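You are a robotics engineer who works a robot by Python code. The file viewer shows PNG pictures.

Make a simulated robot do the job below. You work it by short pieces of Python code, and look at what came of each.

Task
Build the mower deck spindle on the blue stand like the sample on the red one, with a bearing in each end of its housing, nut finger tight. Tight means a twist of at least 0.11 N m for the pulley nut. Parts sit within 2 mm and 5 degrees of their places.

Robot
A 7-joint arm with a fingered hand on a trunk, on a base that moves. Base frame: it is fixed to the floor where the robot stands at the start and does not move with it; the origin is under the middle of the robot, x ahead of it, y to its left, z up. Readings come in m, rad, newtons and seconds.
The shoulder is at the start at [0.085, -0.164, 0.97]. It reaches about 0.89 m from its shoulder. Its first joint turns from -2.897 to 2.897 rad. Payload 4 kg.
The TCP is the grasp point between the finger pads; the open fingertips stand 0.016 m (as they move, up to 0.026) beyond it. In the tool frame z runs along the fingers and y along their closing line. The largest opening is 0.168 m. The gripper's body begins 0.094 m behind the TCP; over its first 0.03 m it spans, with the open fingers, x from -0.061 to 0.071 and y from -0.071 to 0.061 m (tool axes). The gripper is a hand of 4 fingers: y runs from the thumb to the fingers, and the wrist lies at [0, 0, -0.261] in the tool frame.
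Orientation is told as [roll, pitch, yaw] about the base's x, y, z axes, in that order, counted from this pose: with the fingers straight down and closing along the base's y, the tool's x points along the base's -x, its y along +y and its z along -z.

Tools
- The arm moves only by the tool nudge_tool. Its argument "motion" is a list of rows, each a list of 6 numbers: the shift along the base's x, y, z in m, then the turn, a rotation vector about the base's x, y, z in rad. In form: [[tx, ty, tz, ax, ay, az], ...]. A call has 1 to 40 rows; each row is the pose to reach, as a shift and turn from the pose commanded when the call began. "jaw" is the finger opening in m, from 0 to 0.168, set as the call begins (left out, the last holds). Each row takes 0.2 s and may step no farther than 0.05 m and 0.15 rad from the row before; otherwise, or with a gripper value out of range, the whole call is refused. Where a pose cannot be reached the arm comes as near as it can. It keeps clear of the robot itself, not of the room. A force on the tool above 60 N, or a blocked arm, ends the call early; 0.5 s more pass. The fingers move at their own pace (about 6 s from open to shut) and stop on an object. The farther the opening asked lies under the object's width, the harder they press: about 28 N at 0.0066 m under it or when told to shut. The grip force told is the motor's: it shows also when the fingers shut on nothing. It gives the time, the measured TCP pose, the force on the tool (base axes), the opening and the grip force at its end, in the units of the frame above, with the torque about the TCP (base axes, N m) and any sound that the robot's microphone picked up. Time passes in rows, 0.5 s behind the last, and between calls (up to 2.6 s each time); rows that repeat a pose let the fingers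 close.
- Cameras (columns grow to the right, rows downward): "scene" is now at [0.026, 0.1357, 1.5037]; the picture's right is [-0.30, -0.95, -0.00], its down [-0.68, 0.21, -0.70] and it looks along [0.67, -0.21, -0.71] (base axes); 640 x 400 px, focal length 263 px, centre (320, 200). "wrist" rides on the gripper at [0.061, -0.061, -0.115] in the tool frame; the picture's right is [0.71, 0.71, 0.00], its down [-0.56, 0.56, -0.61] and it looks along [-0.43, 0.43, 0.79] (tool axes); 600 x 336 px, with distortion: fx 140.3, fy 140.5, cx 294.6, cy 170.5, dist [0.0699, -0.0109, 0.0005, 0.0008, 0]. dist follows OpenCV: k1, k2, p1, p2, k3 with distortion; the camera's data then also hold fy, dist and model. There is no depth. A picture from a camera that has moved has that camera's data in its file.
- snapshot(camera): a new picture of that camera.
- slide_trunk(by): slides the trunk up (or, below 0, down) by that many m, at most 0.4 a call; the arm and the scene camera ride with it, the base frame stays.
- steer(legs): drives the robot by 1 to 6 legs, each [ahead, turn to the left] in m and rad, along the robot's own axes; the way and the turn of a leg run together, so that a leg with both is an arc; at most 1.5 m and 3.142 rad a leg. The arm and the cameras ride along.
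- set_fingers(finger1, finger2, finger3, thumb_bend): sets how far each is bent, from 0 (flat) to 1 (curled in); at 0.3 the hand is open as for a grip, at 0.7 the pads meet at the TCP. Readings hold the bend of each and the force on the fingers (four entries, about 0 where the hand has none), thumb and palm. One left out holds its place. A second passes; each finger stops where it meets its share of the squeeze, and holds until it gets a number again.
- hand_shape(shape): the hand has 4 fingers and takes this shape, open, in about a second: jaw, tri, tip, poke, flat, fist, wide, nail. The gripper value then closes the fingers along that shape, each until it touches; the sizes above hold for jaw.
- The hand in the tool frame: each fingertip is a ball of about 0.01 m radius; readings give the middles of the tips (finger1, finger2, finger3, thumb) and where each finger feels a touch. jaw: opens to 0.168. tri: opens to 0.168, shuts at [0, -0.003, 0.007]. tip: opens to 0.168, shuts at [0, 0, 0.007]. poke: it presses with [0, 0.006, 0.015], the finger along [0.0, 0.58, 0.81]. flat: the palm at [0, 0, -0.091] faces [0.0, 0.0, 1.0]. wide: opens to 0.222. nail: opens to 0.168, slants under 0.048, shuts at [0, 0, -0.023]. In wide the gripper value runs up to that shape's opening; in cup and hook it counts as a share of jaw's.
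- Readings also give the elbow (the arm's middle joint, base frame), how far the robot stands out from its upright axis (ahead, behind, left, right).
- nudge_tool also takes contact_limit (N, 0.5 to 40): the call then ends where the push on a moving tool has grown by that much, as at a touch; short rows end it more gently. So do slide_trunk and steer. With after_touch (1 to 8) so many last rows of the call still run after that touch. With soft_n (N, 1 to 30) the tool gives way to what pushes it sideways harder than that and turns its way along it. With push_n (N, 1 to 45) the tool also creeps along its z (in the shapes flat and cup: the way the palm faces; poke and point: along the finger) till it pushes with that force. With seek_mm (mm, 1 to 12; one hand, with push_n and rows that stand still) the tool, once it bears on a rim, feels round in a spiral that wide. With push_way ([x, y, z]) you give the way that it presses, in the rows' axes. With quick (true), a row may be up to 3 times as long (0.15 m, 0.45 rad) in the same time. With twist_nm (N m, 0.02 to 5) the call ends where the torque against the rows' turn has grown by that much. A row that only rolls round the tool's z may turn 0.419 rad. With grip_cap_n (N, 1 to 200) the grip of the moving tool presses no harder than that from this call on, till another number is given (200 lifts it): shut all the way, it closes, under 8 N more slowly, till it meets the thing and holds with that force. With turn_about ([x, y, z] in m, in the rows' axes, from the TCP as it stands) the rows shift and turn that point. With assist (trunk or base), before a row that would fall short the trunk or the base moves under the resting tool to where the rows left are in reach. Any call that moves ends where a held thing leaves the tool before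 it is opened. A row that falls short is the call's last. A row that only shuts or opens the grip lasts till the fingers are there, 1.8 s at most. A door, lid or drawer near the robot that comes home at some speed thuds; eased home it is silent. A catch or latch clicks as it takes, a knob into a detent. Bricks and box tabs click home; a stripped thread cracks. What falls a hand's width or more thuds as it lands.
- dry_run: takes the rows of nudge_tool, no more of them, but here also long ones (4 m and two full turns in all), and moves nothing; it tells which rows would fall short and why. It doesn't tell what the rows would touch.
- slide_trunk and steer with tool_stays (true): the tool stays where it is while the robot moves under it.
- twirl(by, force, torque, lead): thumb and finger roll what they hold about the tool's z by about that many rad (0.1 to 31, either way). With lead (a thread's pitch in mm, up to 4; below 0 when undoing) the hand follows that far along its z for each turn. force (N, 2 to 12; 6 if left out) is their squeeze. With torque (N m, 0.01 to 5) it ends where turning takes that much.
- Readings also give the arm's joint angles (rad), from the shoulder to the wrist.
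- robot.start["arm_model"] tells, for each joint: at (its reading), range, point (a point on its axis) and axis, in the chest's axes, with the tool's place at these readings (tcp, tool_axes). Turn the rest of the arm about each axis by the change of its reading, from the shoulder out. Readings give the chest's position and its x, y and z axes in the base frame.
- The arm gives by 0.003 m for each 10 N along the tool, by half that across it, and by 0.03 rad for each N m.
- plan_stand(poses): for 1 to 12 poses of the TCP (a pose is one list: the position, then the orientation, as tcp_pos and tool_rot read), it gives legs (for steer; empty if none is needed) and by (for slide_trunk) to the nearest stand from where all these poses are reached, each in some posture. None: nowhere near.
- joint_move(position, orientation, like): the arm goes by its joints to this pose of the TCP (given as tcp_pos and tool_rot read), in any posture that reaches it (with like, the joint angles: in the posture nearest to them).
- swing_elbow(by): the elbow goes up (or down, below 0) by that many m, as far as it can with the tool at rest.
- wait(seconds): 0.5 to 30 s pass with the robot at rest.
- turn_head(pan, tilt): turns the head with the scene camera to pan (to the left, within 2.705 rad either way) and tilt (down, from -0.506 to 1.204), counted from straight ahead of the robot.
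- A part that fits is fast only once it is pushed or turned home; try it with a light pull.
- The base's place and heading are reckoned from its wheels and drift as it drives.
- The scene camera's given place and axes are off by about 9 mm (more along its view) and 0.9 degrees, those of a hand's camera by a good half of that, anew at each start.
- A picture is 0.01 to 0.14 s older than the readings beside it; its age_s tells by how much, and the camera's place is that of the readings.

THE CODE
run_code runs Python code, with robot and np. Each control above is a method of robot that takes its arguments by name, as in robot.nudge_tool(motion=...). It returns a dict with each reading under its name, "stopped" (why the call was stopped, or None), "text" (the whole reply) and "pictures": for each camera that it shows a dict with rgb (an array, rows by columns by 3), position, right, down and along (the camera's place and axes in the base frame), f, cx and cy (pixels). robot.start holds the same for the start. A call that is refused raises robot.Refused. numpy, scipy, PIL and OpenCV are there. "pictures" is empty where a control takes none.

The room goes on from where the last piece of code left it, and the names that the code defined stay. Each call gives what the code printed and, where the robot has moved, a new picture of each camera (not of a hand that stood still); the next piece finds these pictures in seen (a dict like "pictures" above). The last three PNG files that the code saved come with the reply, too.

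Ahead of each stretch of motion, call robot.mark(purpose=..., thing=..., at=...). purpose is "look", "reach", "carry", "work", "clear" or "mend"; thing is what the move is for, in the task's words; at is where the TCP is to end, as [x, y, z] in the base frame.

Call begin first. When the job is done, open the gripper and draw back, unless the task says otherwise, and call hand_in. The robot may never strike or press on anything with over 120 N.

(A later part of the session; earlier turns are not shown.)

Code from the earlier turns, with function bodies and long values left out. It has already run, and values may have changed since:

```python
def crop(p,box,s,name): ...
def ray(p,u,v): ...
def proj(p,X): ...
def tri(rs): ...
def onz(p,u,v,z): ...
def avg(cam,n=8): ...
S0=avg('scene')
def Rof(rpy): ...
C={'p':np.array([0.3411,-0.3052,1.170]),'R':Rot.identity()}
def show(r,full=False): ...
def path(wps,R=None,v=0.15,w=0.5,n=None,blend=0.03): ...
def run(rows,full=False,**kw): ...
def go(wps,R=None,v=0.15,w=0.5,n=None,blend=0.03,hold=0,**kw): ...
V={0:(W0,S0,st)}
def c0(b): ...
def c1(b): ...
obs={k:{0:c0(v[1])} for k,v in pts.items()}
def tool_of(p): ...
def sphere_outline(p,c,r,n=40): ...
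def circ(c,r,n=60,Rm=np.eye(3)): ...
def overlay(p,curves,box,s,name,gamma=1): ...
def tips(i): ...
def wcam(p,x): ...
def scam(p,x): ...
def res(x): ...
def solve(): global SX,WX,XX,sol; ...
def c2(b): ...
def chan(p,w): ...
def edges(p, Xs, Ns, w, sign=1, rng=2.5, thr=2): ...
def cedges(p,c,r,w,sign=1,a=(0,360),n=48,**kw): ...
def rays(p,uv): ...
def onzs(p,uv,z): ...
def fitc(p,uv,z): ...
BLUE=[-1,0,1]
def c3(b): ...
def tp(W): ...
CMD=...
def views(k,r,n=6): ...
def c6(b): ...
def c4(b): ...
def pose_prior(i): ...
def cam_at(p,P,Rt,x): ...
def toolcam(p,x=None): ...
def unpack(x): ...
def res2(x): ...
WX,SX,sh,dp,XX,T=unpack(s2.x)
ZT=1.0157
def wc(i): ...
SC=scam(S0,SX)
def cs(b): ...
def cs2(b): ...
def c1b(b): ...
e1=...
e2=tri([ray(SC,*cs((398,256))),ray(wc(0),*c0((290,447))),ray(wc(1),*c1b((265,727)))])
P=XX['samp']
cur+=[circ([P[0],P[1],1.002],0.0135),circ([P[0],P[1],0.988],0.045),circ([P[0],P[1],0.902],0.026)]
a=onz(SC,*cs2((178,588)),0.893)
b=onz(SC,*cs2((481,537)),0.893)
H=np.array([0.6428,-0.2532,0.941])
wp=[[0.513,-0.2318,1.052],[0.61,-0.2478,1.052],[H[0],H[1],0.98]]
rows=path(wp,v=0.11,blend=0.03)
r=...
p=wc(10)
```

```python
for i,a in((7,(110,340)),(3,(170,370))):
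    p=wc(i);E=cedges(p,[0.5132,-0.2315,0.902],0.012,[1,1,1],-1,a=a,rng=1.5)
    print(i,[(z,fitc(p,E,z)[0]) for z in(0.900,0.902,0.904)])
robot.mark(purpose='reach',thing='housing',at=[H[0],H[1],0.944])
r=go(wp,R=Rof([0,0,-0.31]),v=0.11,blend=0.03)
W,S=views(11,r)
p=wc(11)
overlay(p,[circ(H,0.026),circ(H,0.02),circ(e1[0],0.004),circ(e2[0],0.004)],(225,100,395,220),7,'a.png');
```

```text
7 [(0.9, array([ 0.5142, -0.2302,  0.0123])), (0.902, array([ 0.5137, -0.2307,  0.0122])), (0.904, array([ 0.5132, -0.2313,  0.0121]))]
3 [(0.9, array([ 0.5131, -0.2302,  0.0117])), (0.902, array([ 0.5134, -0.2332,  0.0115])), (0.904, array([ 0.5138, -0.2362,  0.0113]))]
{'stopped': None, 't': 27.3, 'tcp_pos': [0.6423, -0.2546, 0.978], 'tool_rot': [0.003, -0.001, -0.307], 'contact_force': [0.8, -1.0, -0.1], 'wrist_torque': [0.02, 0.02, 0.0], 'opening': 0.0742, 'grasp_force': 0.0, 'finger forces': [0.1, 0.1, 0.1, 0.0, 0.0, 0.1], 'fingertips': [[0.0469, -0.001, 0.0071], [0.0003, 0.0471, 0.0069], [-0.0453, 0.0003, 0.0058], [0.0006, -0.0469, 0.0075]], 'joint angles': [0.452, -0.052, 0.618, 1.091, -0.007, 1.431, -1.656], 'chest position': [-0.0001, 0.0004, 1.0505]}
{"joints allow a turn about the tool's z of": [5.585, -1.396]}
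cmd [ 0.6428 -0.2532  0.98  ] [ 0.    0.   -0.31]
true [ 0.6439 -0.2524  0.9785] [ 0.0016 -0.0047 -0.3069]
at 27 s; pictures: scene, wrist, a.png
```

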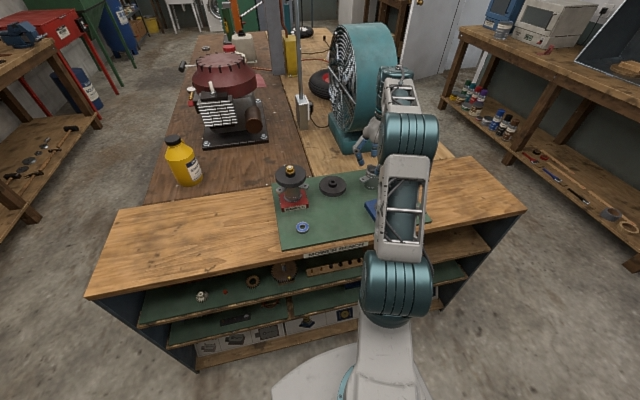

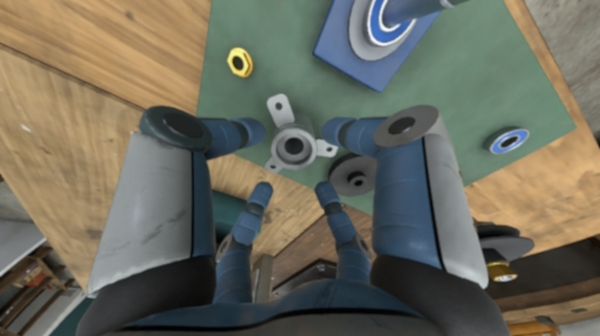

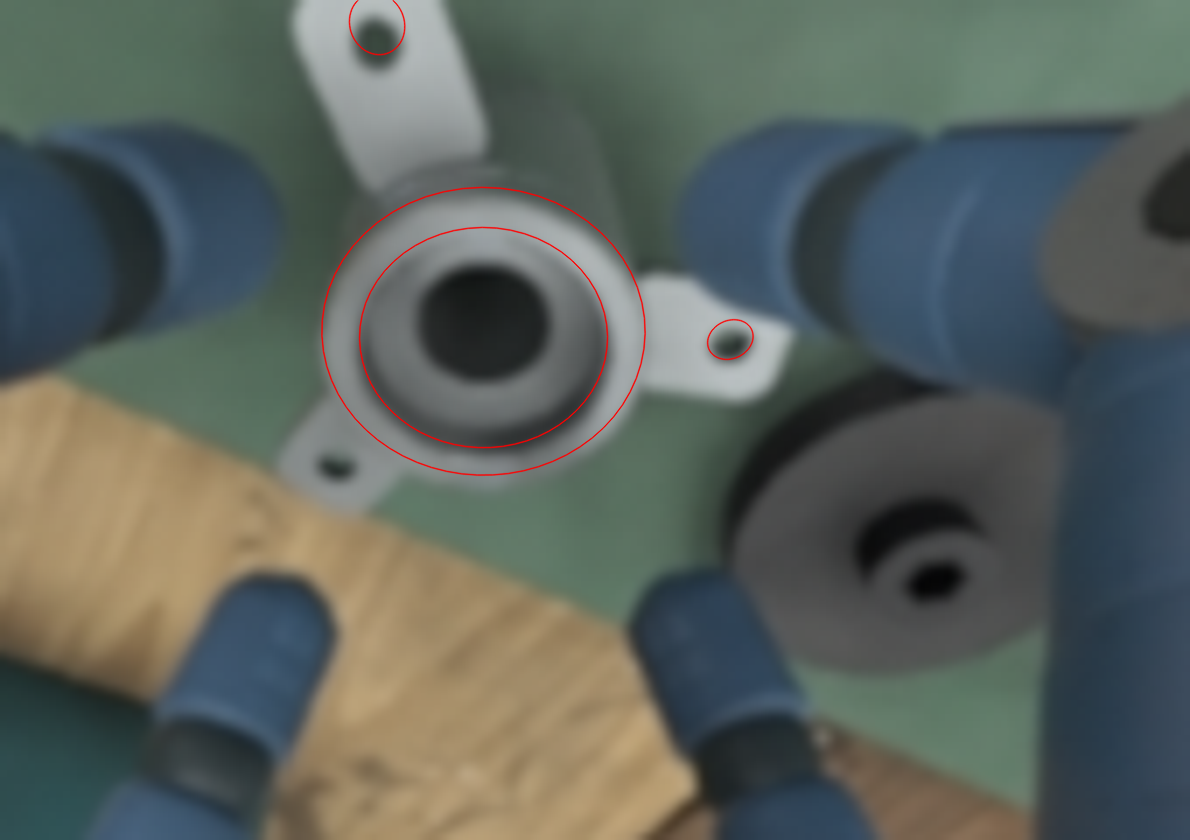

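```python
def c11(b): return (225+b[0]/7-.5,100+b[1]/7-.5)
e1=tri([ray(wc(0),*c0((391,537))),ray(wc(1),*c1b((433,885))),ray(wc(2),*c2((562,939))),ray(wc(6),*c6((261,694))),ray(wc(7),255+47/11-.5,95+962/11-.5),ray(p,*c11((731,345)))])
e2=tri([ray(SC,*cs((398,256))),ray(wc(0),*c0((290,447))),ray(wc(1),*c1b((265,727))),ray(p,*c11((377,43)))])
print(e1[0],e2[0])
ze=(e1[0][2]+e2[0][2])/2
hs=np.array([onz(p,*c11(b),ze) for b in((731,345),(377,43),(336,467))]);print(hs,hs.mean(0))
E=cedges(p,H+[0.001,0.0005,0],0.026,[1,0,1],-1,a=(60,330))
for z in(0.940,0.941,0.943): print(z,fitc(p,E,z))
H[:2]=hs.mean(0)[:2]
print(tri([ray(wc(0),*obs['pul'][0]),ray(wc(1),*obs['pul'][1]),ray(wc(2),*obs['pul'][2]),ray(p,*c11((935,581)))]))
crop(W,(215,35,265,90),14,'b.png');overlay(p,[],(335,160,380,200),20,'c.png',gamma=0.5)
r=go([[H[0],H[1],0.97],[H[0],H[1],ze+0.0195]],v=0.025,blend=0.005,contact_limit=3,jaw=0.066)
W,S=views(12,r)
overlay(wc(12),[circ(H,0.026),circ(H,0.02)],(225,100,395,220),7,'a.png');
```

```text
[ 0.6312 -0.2092  0.9237] [ 0.6123 -0.2865  0.924 ]
[[ 0.6309 -0.209   0.9238]
 [ 0.6135 -0.2858  0.9238]
 [ 0.689  -0.2627  0.9238]] [ 0.6445 -0.2525  0.9238]
0.94 (array([ 0.6453, -0.2519,  0.0264]), np.float64(0.00026878215469228195), 48)
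0.941 (array([ 0.6447, -0.2522,  0.0262]), np.float64(0.0002669003325319868), 48)
0.943 (array([ 0.6437, -0.2527,  0.0259]), np.float64(0.0002631520149782851), 48)
(array([ 0.668 , -0.1183,  0.9037]), [np.float64(0.0025089522663170488), np.float64(0.0005148452464103604), np.float64(0.00027749745975093364), np.float64(0.0018866207631249268)])
{'stopped': None, 't': 29.5, 'tcp_pos': [0.6426, -0.2531, 0.9417], 'tool_rot': [-0.001, -0.002, -0.307], 'contact_force': [-0.4, -0.1, -0.5], 'wrist_torque': [0.01, 0.0, -0.01], 'opening': 0.066, 'grasp_force': 0.1, 'finger forces': [0.0, 0.0, 0.1, 0.0, 0.0, 0.0], 'fingertips': [[0.0415, -0.0002, 0.0071], [0.0001, 0.0416, 0.0072], [-0.0422, 0.0008, 0.0071], [-0.0003, -0.0417, 0.0059]], 'joint angles': [0.454, -0.058, 0.632, 1.194, -0.005, 1.312, -1.656], 'chest position': [-0.0001, 0.0004, 1.0505]}
{"joints allow a turn about the tool's z of": [5.76, -1.396]}
cmd [ 0.6445 -0.2525  0.9433] [ 0.    0.   -0.31]
true [ 0.6454 -0.2527  0.9422] [ 0.0006 -0.0057 -0.305 ]
at 30 s; pictures: scene, wrist, b.png, c.png, a.png
```

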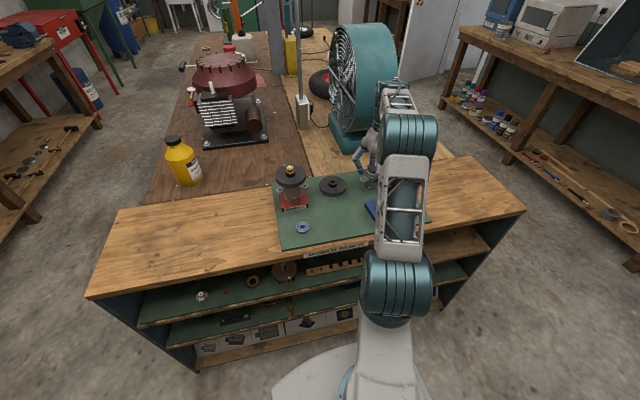

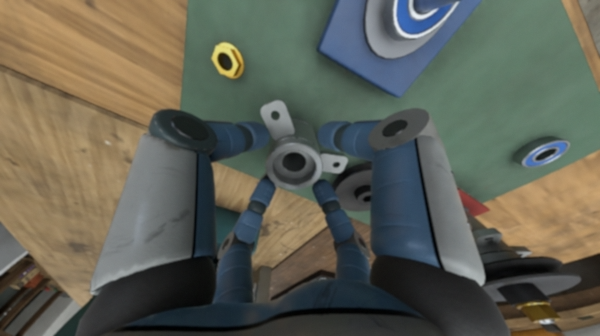

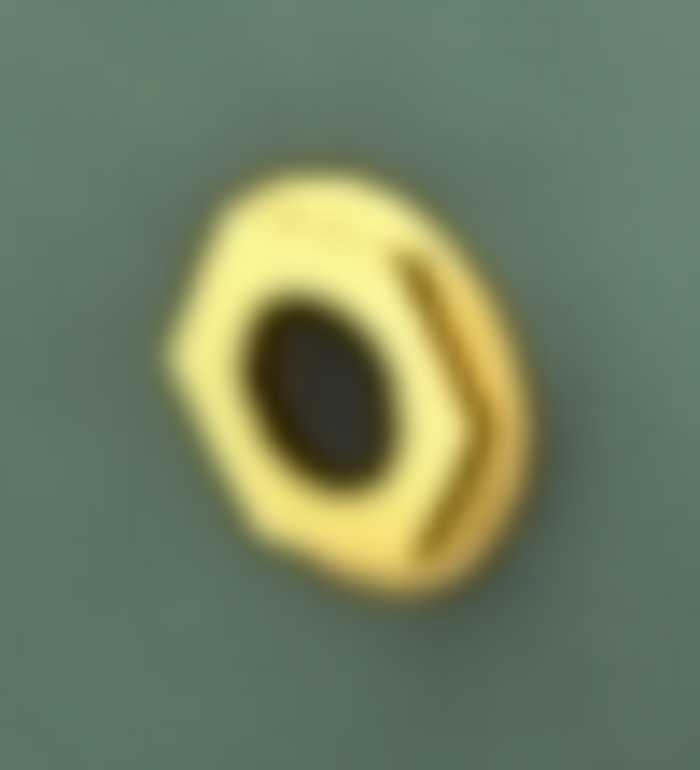

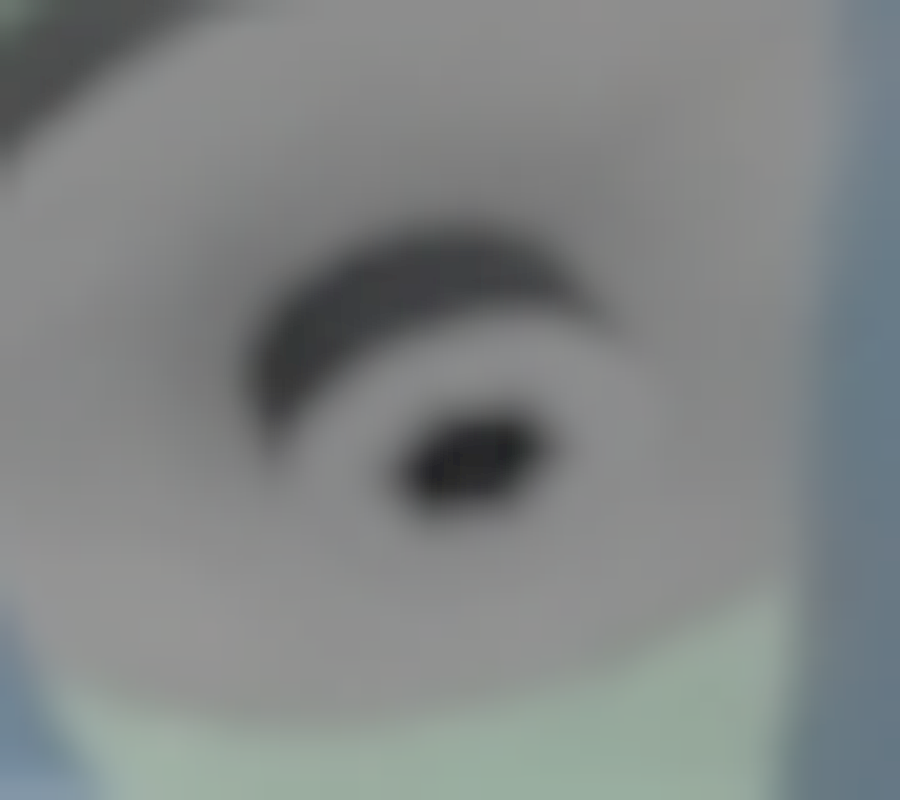

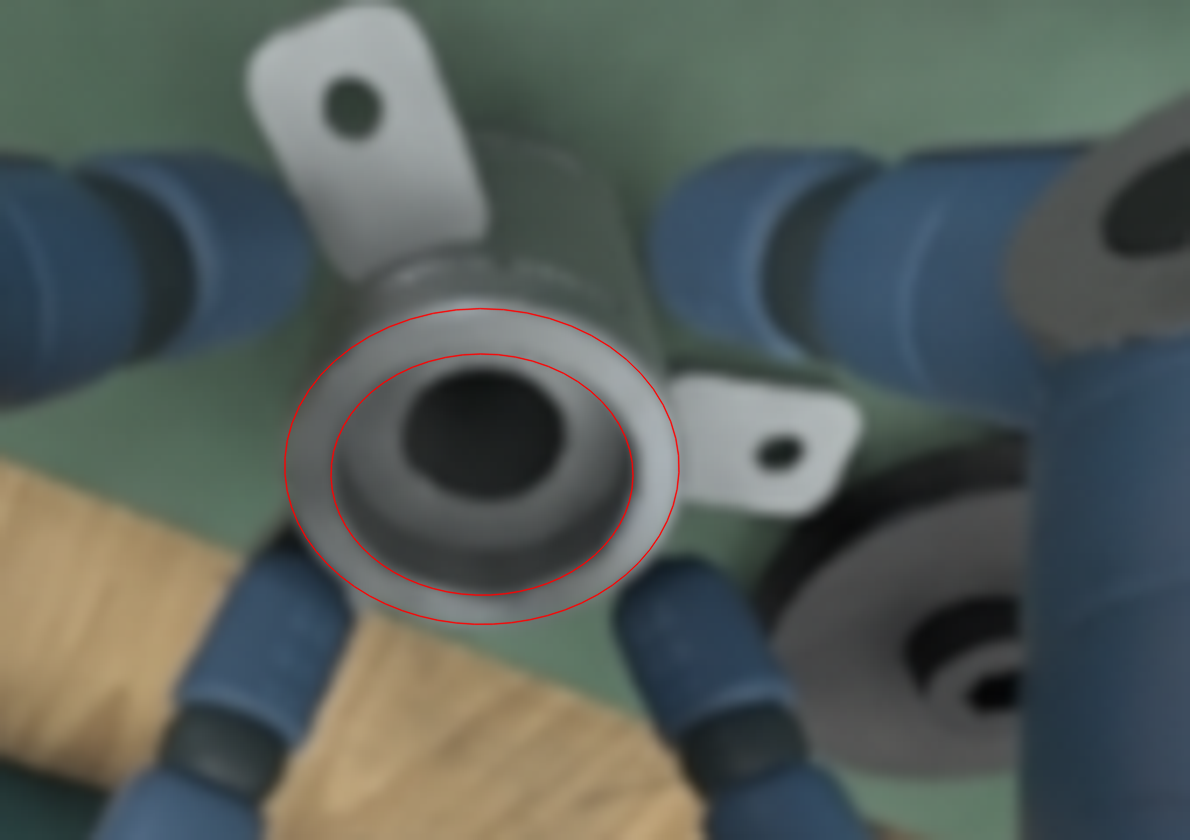

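```python
r=run([[0,0,0,0,0,0]],jaw=0.04,grip_cap_n=22)
W,S=views(13,r)
overlay(wc(13),[circ(H,0.026),circ(H,0.02)],(225,100,395,220),7,'a.png');
overlay(wc(13),[],(440,170,600,336),6,'b.png',gamma=0.6);
SH=np.array([0.5131,-0.2317])
wp=[[H[0]-0.002,H[1],1.0],[0.575,-0.2415,1.102],[SH[0],SH[1],1.102]]
rows=path(wp,R=Rof([0,0,0]),v=0.09,blend=0.04);print(np.array(rows)[:,:3]+C['p']);print(robot.dry_run(motion=rows)['text'])
```

```text
{'stopped': None, 't': 31.0, 'tcp_pos': [0.6427, -0.2533, 0.9416], 'tool_rot': [0.001, -0.001, -0.307], 'contact_force': [0.6, -0.5, 0.8], 'wrist_torque': [0.02, -0.03, 0.0], 'opening': 0.05, 'grasp_force': 21.6, 'finger forces': [19.7, 19.3, 19.5, 0.0, 19.0, 0.1], 'fingertips': [[0.0333, -0.001, 0.0059], [0.0009, 0.0332, 0.0058], [-0.0326, -0.0006, 0.0055], [-0.0003, -0.0326, 0.0047]], 'joint angles': [0.454, -0.058, 0.634, 1.192, -0.009, 1.314, -1.653], 'chest position': [0.0001, 0.0003, 1.0504]}
{'mean force': [-0.06, 0.18, 0.07], 'touch': [[0.0271, -0.0014, 0.006], [0.0014, 0.0269, 0.0057], [-0.0258, 0.0009, 0.0063], [-0.0011, -0.0259, 0.0052]], "joints allow a turn about the tool's z of": [5.76, -1.396]}
cmd [ 0.6445 -0.2525  0.9433] [ 0.    0.   -0.31]
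true [ 0.6455 -0.2529  0.9421] [ 0.0017 -0.0046 -0.3058]
[[ 0.6442 -0.2525  0.9508]
 [ 0.6438 -0.2525  0.9625]
 [ 0.643  -0.2525  0.9778]
 [ 0.6391 -0.2519  0.9956]
 [ 0.6314 -0.2507  1.0144]
 [ 0.6205 -0.2489  1.0332]
 [ 0.6081 -0.2469  1.0519]
 [ 0.5957 -0.2449  1.0706]
 [ 0.5815 -0.2426  1.087 ]
 [ 0.5647 -0.2399  1.0979]
 [ 0.5472 -0.2371  1.1018]
 [ 0.532  -0.2347  1.102 ]
 [ 0.5204 -0.2329  1.102 ]
 [ 0.5131 -0.2317  1.102 ]]
every row is in reach
fingertips at the last pose, as now bent (base frame): [[0.48, -0.233, 1.095], [0.513, -0.2, 1.095], [0.545, -0.233, 1.095], [0.513, -0.265, 1.096]]
at 31 s; pictures: scene, wrist, a.png, b.png
```

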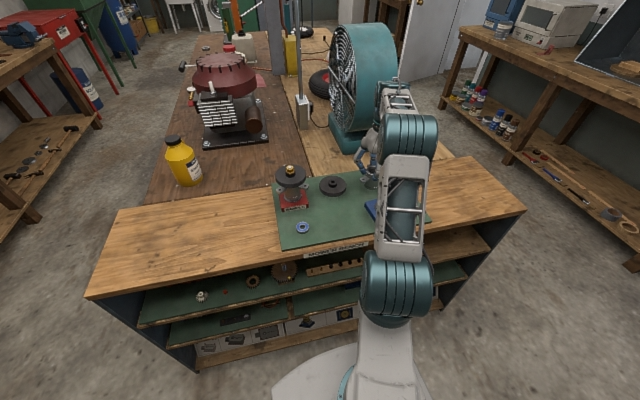

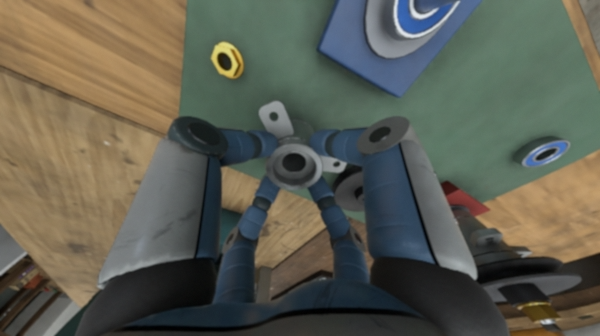

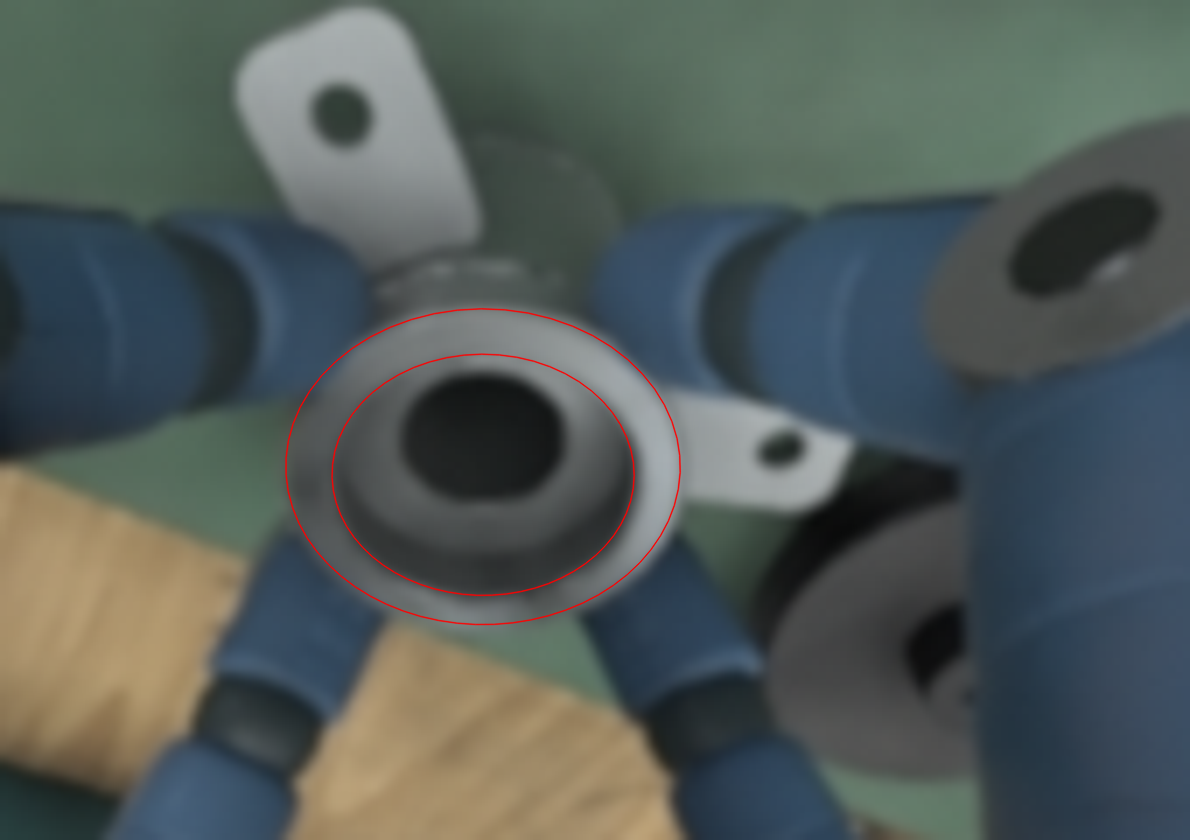

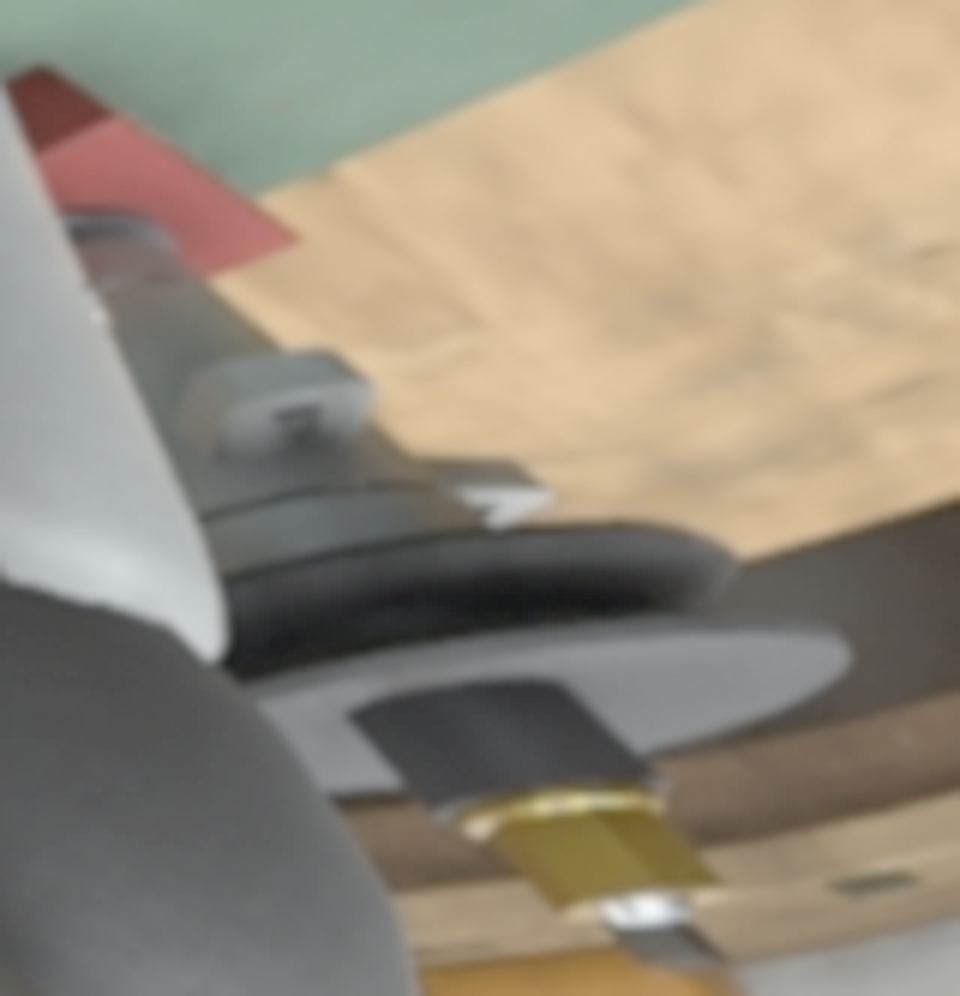

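```python
robot.mark(purpose='carry',thing='housing',at=[SH[0],SH[1],0.971])
r=run(rows)
W,S=views(14,r)
pt=toolcam(W)
overlay(pt,[circ([0,0,-0.0015],0.026),circ([0,0,-0.0015],0.02),circ([0,0,-0.0695],0.026)],(235,80,365,200),8,'a.png');
crop(S,(350,110,450,230),8,'b.png')
print(np.abs(W['rgb'].astype(int)-V[13][0]['rgb'])[100:190,255:345].mean())
```

```text
{'stopped': None, 't': 34.2, 'tcp_pos': [0.5128, -0.2322, 1.1022], 'tool_rot': [-0.002, -0.001, 0.004], 'contact_force': [-0.7, -0.4, -3.9], 'wrist_torque': [0.0, -0.01, 0.03], 'opening': 0.05, 'grasp_force': 22.4, 'finger forces': [19.6, 19.2, 19.3, 0.0, 18.8, 0.0], 'fingertips': [[0.0333, -0.001, 0.0059], [0.0009, 0.0332, 0.0058], [-0.0326, -0.0006, 0.0055], [-0.0003, -0.0326, 0.0047]], 'joint angles': [0.555, -0.112, 0.091, 1.412, -0.033, 1.637, -1.984], 'chest position': [0.0001, 0.0003, 1.0504]}
{'touch': [[0.0273, -0.0012, 0.0065], [0.0014, 0.0271, 0.0056], [-0.0254, 0.001, 0.006], [-0.0012, -0.0261, 0.0046]], "joints allow a turn about the tool's z of": [5.236, -1.047]}
cmd [ 0.5131 -0.2317  1.102 ] [0. 0. 0.]
true [ 0.5132 -0.232   1.1029] [-0.0004 -0.0009  0.0036]
21.264197530864198
at 34 s; pictures: scene, wrist, a.png, b.png
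```

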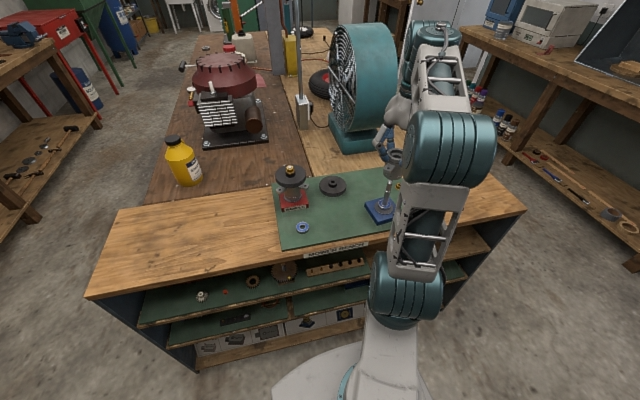

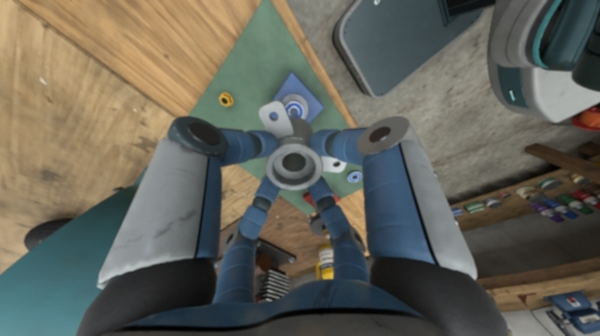

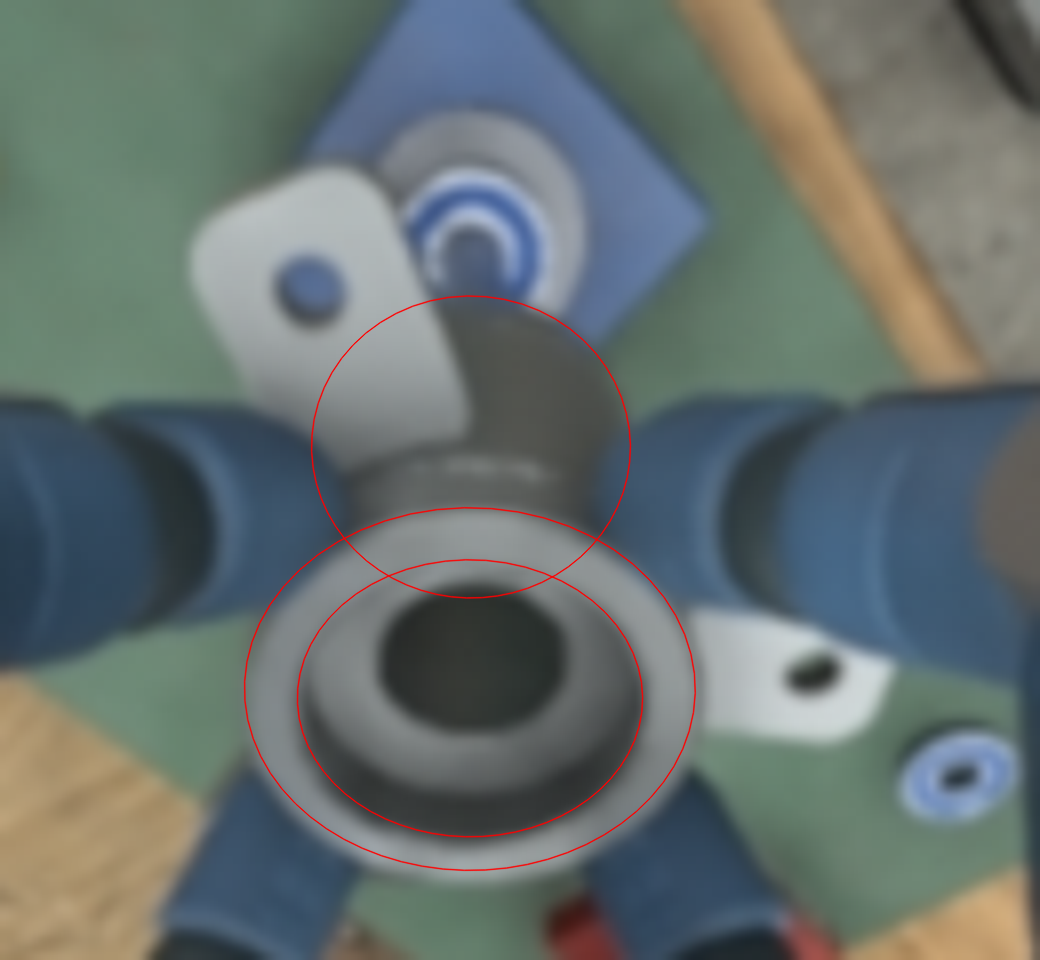

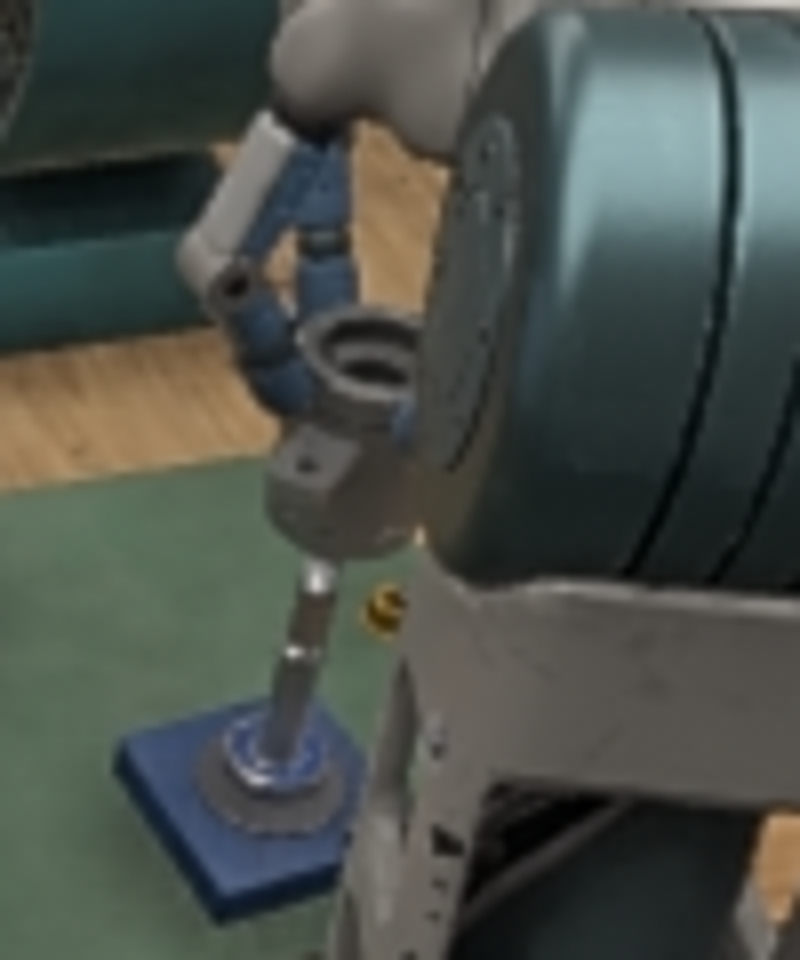

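```python
print(fitc(pt,cedges(pt,[0,0,-0.0135],0.0118,[1,1,1],1),-0.0135))
hs=np.array([onz(pt,235+b[0]/8-.5,80+b[1]/8-.5,-0.0185) for b in((310,289),(813,674))]);print(hs)
r=go([[0.5128,-0.2320,0.992]],v=0.06)
W,S=views(15,r,3)
if not r['stopped']:
    r=go([[0.5128,-0.2320,0.967]],v=0.02,contact_limit=6)
    W,S=views(16,r)
overlay(toolcam(W),[circ([0,0,-0.0015],0.026),circ([0,0,-0.0015],0.02),circ([0,0,-0.0695],0.026)],(235,90,365,230),8,'a.png');
crop(S,(350,130,450,240),8,'b.png')
```

```text
(array([0.0008, 0.0013, 0.0117]), np.float64(0.00011413387195911492), 48)
[[-0.0184 -0.0414 -0.0185]
 [-0.0268  0.0368 -0.0185]]
{'stopped': None, 't': 36.6, 'tcp_pos': [0.5141, -0.2339, 0.9915], 'tool_rot': [-0.002, -0.001, 0.002], 'contact_force': [0.0, 0.3, -3.8], 'wrist_torque': [-0.02, 0.01, 0.02], 'opening': 0.05, 'grasp_force': 21.4, 'finger forces': [19.6, 19.3, 19.5, 0.1, 18.2, 0.1], 'fingertips': [[0.0333, -0.001, 0.0059], [0.0009, 0.0332, 0.0058], [-0.0326, -0.0006, 0.0055], [0.0003, -0.0333, 0.005]], 'joint angles': [0.571, -0.145, 0.096, 1.789, 0.007, 1.255, -2.005], 'chest position': [0.0001, 0.0004, 1.0505]}
{'touch': [[0.0272, -0.001, 0.0058], [0.0013, 0.0277, 0.0058], [-0.0259, 0.0012, 0.0054], [-0.0005, -0.0264, 0.0063]], "joints allow a turn about the tool's z of": [5.236, -1.047]}
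cmd [ 0.5128 -0.232   0.992 ] [0. 0. 0.]
true [ 0.515  -0.2305  0.992 ] [-0.0009 -0.0014  0.0014]
{'stopped': "stopped in row 7: the force on the tool changed by as much as was asked; the commanded pose now lies on the row's line, as far along as the tool got", 't': 38.7, 'tcp_pos': [0.5119, -0.2325, 0.9713], 'tool_rot': [-0.002, -0.001, 0.002], 'contact_force': [-0.9, 0.5, -1.6], 'wrist_torque': [0.02, 0.02, 0.01], 'opening': 0.0504, 'grasp_force': 21.7, 'finger forces': [20.4, 21.4, 20.2, 0.0, 18.1, 0.0], 'fingertips': [[0.0333, -0.001, 0.0059], [0.0009, 0.0332, 0.0058], [-0.0326, -0.0006, 0.0055], [0.0003, -0.0333, 0.005]], 'joint angles': [0.574, -0.147, 0.11, 1.847, 0.003, 1.183, -2.004], 'chest position': [0.0, 0.0004, 1.0504]}
{'touch': [[0.0267, -0.0014, 0.0055], [0.0011, 0.0264, 0.0064], [-0.0262, 0.0008, 0.0067], [-0.0011, -0.026, 0.005]], "joints allow a turn about the tool's z of": [5.236, -1.047], 'stopped in row 7': "the force on the tool changed by as much as was asked; the commanded pose now lies on the row's line, as far along as the tool got"}
cmd [ 0.5119 -0.2325  0.9713] [-0.002 -0.001  0.002]
true [ 0.5125 -0.232   0.9716] [-0.0002 -0.0009  0.0017]
at 39 s; pictures: scene, wrist, a.png, b.png
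```

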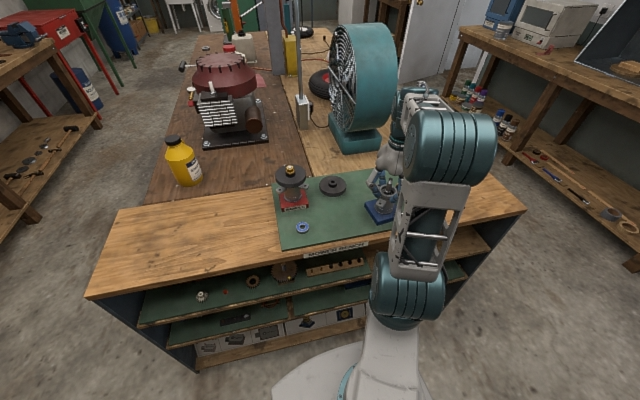

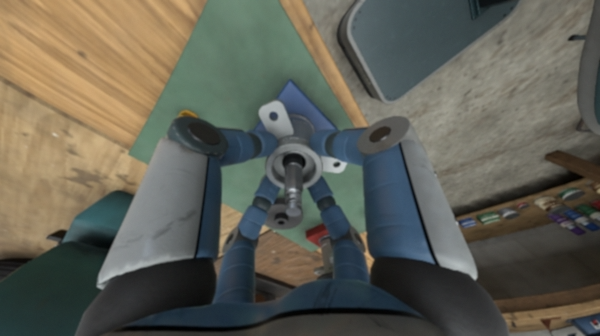

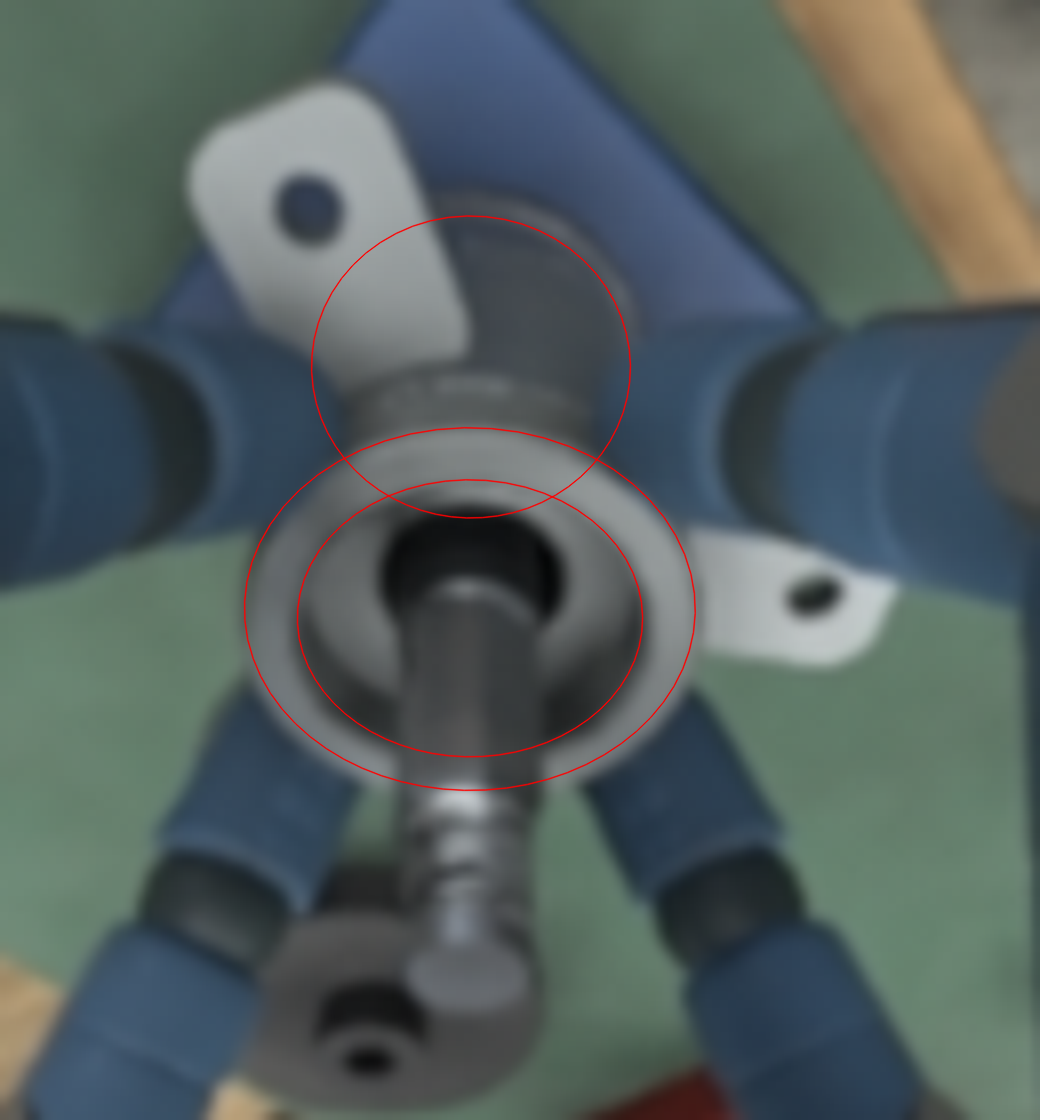

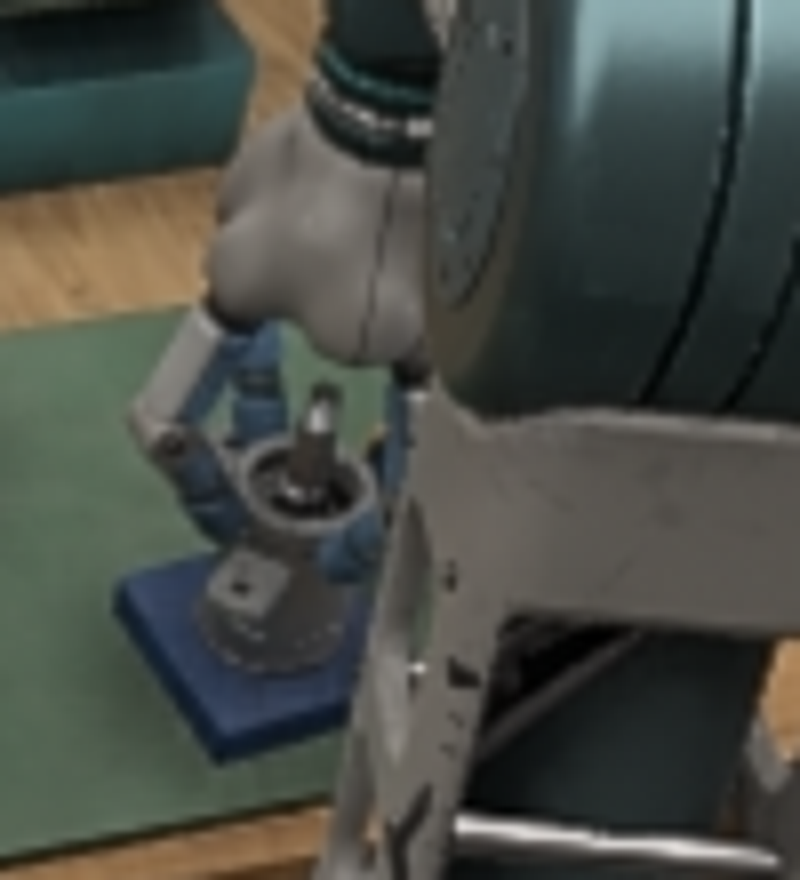

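```python
C['p']=np.array([0.5128,-0.232,0.9715]);C['R']=Rof([0,0,0]);CMD[16]=(C['p'].copy(),0)
robot.mark(purpose='work',thing='housing',at=[0.5128,-0.232,0.970])
r=run([[0,0,-0.002,0,0,0],[0,0,-0.004,0,0,0]])
W,S=views(17,r)
overlay(toolcam(W),[circ([0,0,-0.0015],0.026),circ([0,0,-0.0015],0.02),circ([0,0,-0.0695],0.026)],(235,90,365,230),8,'a.png');
# second bearing from the closer views
B2=XX['b2'].copy()
for i in(11,12,13,14):
    p=wc(i);print(i,fitc(p,cedges(p,B2,0.0168,BLUE,-1),0.8848))
```

```text
{'stopped': None, 't': 39.2, 'tcp_pos': [0.512, -0.2329, 0.9704], 'tool_rot': [-0.002, -0.002, 0.002], 'contact_force': [0.0, 0.0, 6.1], 'wrist_torque': [0.06, 0.05, 0.03], 'opening': 0.051, 'grasp_force': 22.2, 'finger forces': [21.8, 22.2, 20.8, 0.0, 18.8, 0.1], 'fingertips': [[0.0333, -0.001, 0.0059], [0.0009, 0.0332, 0.0058], [-0.0326, -0.0006, 0.0055], [0.0003, -0.0333, 0.005]], 'joint angles': [0.574, -0.147, 0.112, 1.848, 0.003, 1.18, -2.004], 'chest position': [-0.0006, 0.0006, 1.0506]}
{'touch': [[0.0261, -0.0013, 0.0057], [0.0006, 0.0268, 0.0052], [-0.0263, 0.0008, 0.0057], [-0.0007, -0.0254, 0.0051]], "joints allow a turn about the tool's z of": [5.236, -1.047]}
cmd [ 0.5128 -0.232   0.9675] [0. 0. 0.]
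true [ 0.5125 -0.2322  0.9728] [-0.0003 -0.0027  0.0014]
11 (array([0.5243, 0.0293, 0.0168]), np.float64(0.0002937902814304661), 48)
12 (array([0.5238, 0.0281, 0.0167]), np.float64(0.00020239509088800997), 43)
13 (array([0.5237, 0.0286, 0.0167]), np.float64(0.0001899031397839708), 47)
14 (array([0.5236, 0.0336, 0.0185]), np.float64(0.0007951025204156852), 48)
at 39 s; pictures: scene, wrist, a.png
```

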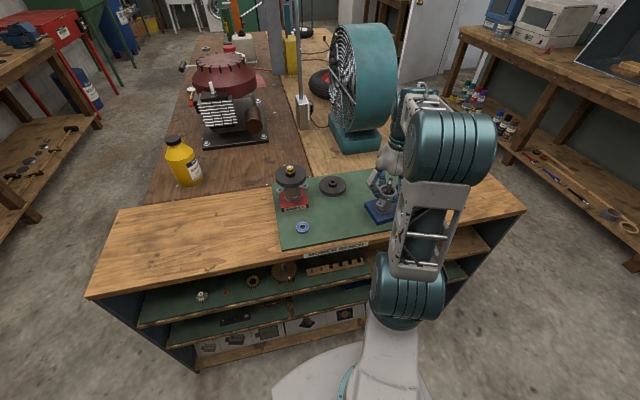

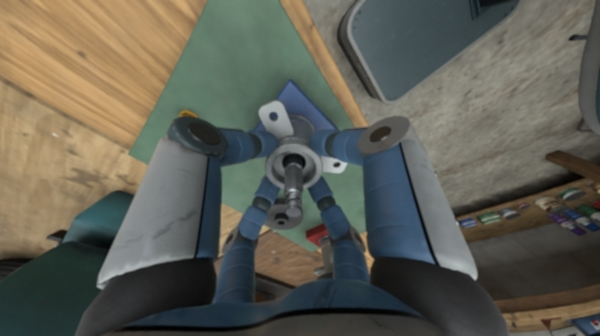

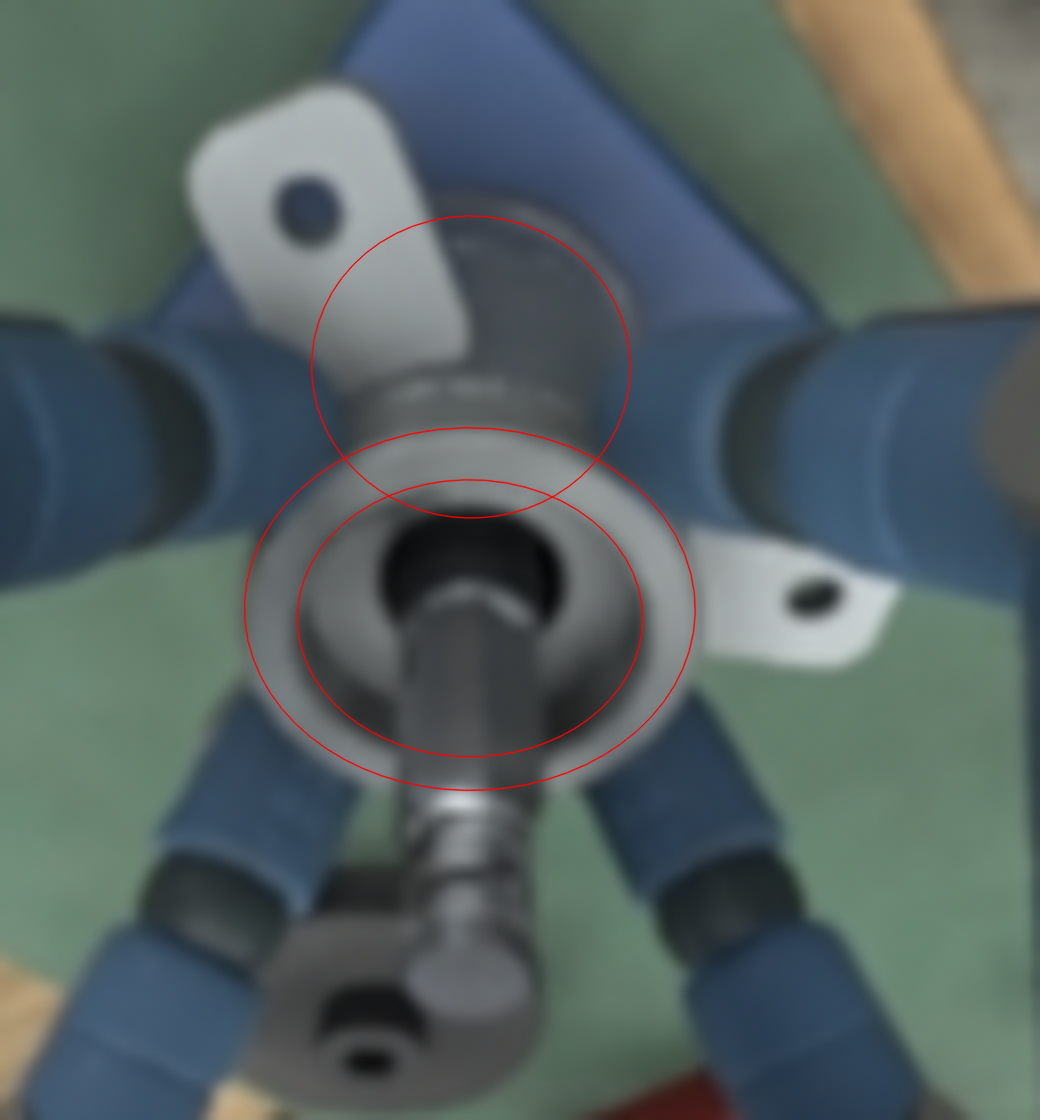

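```python
B2=np.array([0.5238,0.0288,0.8848])
robot.mark(purpose='clear',thing='housing',at=[0.5128,-0.232,1.01])
r=run([[0,0,z,0,0,0] for z in(0.003,0.004,0.005,0.008,0.017,0.03,0.04)],jaw=0.066)
W,S=views(18,r)
overlay(wc(18),[circ([SH[0],SH[1],0.970],0.026),circ([SH[0],SH[1],0.970],0.02),circ([SH[0],SH[1],ZT],0.005)],(235,85,365,200),8,'b.png');
robot.mark(purpose='reach',thing='upper bearing',at=[B2[0],B2[1],0.891])
wp=[[0.5128,-0.232,1.054],[0.517,-0.13,1.054],[B2[0],B2[1]-0.005,0.97],[B2[0],B2[1],0.92]]
rows=path(wp,R=Rof([0,0,-np.pi/4]),v=0.13,blend=0.035);print(robot.dry_run(motion=rows)['text'])
r=run(rows,jaw=0.056)
W,S=views(19,r)
p=wc(19);print(fitc(p,cedges(p,B2,0.0168,BLUE,-1),0.8848))
overlay(p,[circ(B2,0.02)],(215,105,375,295),6,'a.png');
```

```text
{'stopped': None, 't': 41.6, 'tcp_pos': [0.5126, -0.2332, 1.0057], 'tool_rot': [-0.002, -0.001, 0.002], 'contact_force': [-0.1, 0.1, 0.5], 'wrist_torque': [-0.04, -0.01, 0.04], 'opening': 0.0664, 'grasp_force': 0.1, 'finger forces': [0.0, 0.1, 0.1, 0.1, 0.0, 0.0], 'fingertips': [[0.0417, -0.0006, 0.0055], [0.0003, 0.0426, 0.0058], [-0.0418, -0.0003, 0.0064], [0.0004, -0.0414, 0.0071]], 'joint angles': [0.571, -0.145, 0.089, 1.751, 0.009, 1.304, -2.009], 'chest position': [-0.0001, 0.0004, 1.0505]}
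{"joints allow a turn about the tool's z of": [5.236, -1.047]}
cmd [ 0.5128 -0.232   1.0075] [0. 0. 0.]
true [ 0.5142 -0.2317  1.0063] [-0.0002 -0.0001  0.0021]
every row is in reach
fingertips at the last pose, as now bent (base frame): [[0.494, 0.057, 0.912], [0.553, 0.057, 0.912], [0.553, -0.002, 0.912], [0.494, -0.002, 0.911]]
{'stopped': None, 't': 44.9, 'tcp_pos': [0.5215, 0.028, 0.9176], 'tool_rot': [0.0, 0.0, -0.782], 'contact_force': [-0.3, 0.5, -0.6], 'wrist_torque': [0.01, -0.03, 0.01], 'opening': 0.0566, 'grasp_force': 0.1, 'finger forces': [0.0, 0.0, 0.1, 0.0, 0.0, 0.0], 'fingertips': [[0.0367, -0.001, 0.0058], [0.0003, 0.037, 0.0059], [-0.0372, 0.0002, 0.006], [0.0, -0.0367, 0.0071]], 'joint angles': [0.005, -0.103, 0.024, 2.15, 0.002, 0.97, -0.691], 'chest position': [-0.0003, 0.0004, 1.0505]}
{"joints allow a turn about the tool's z of": [4.014, -2.443]}
cmd [0.5238 0.0288 0.92  ] [ 0.      0.     -0.7854]
true [0.5237 0.0291 0.9183] [-0.0008 -0.0012 -0.7812]
(array([0.5218, 0.0328, 0.0167]), np.float64(0.00010666627904758891), 19)
at 45 s; pictures: scene, wrist, b.png, a.png
```

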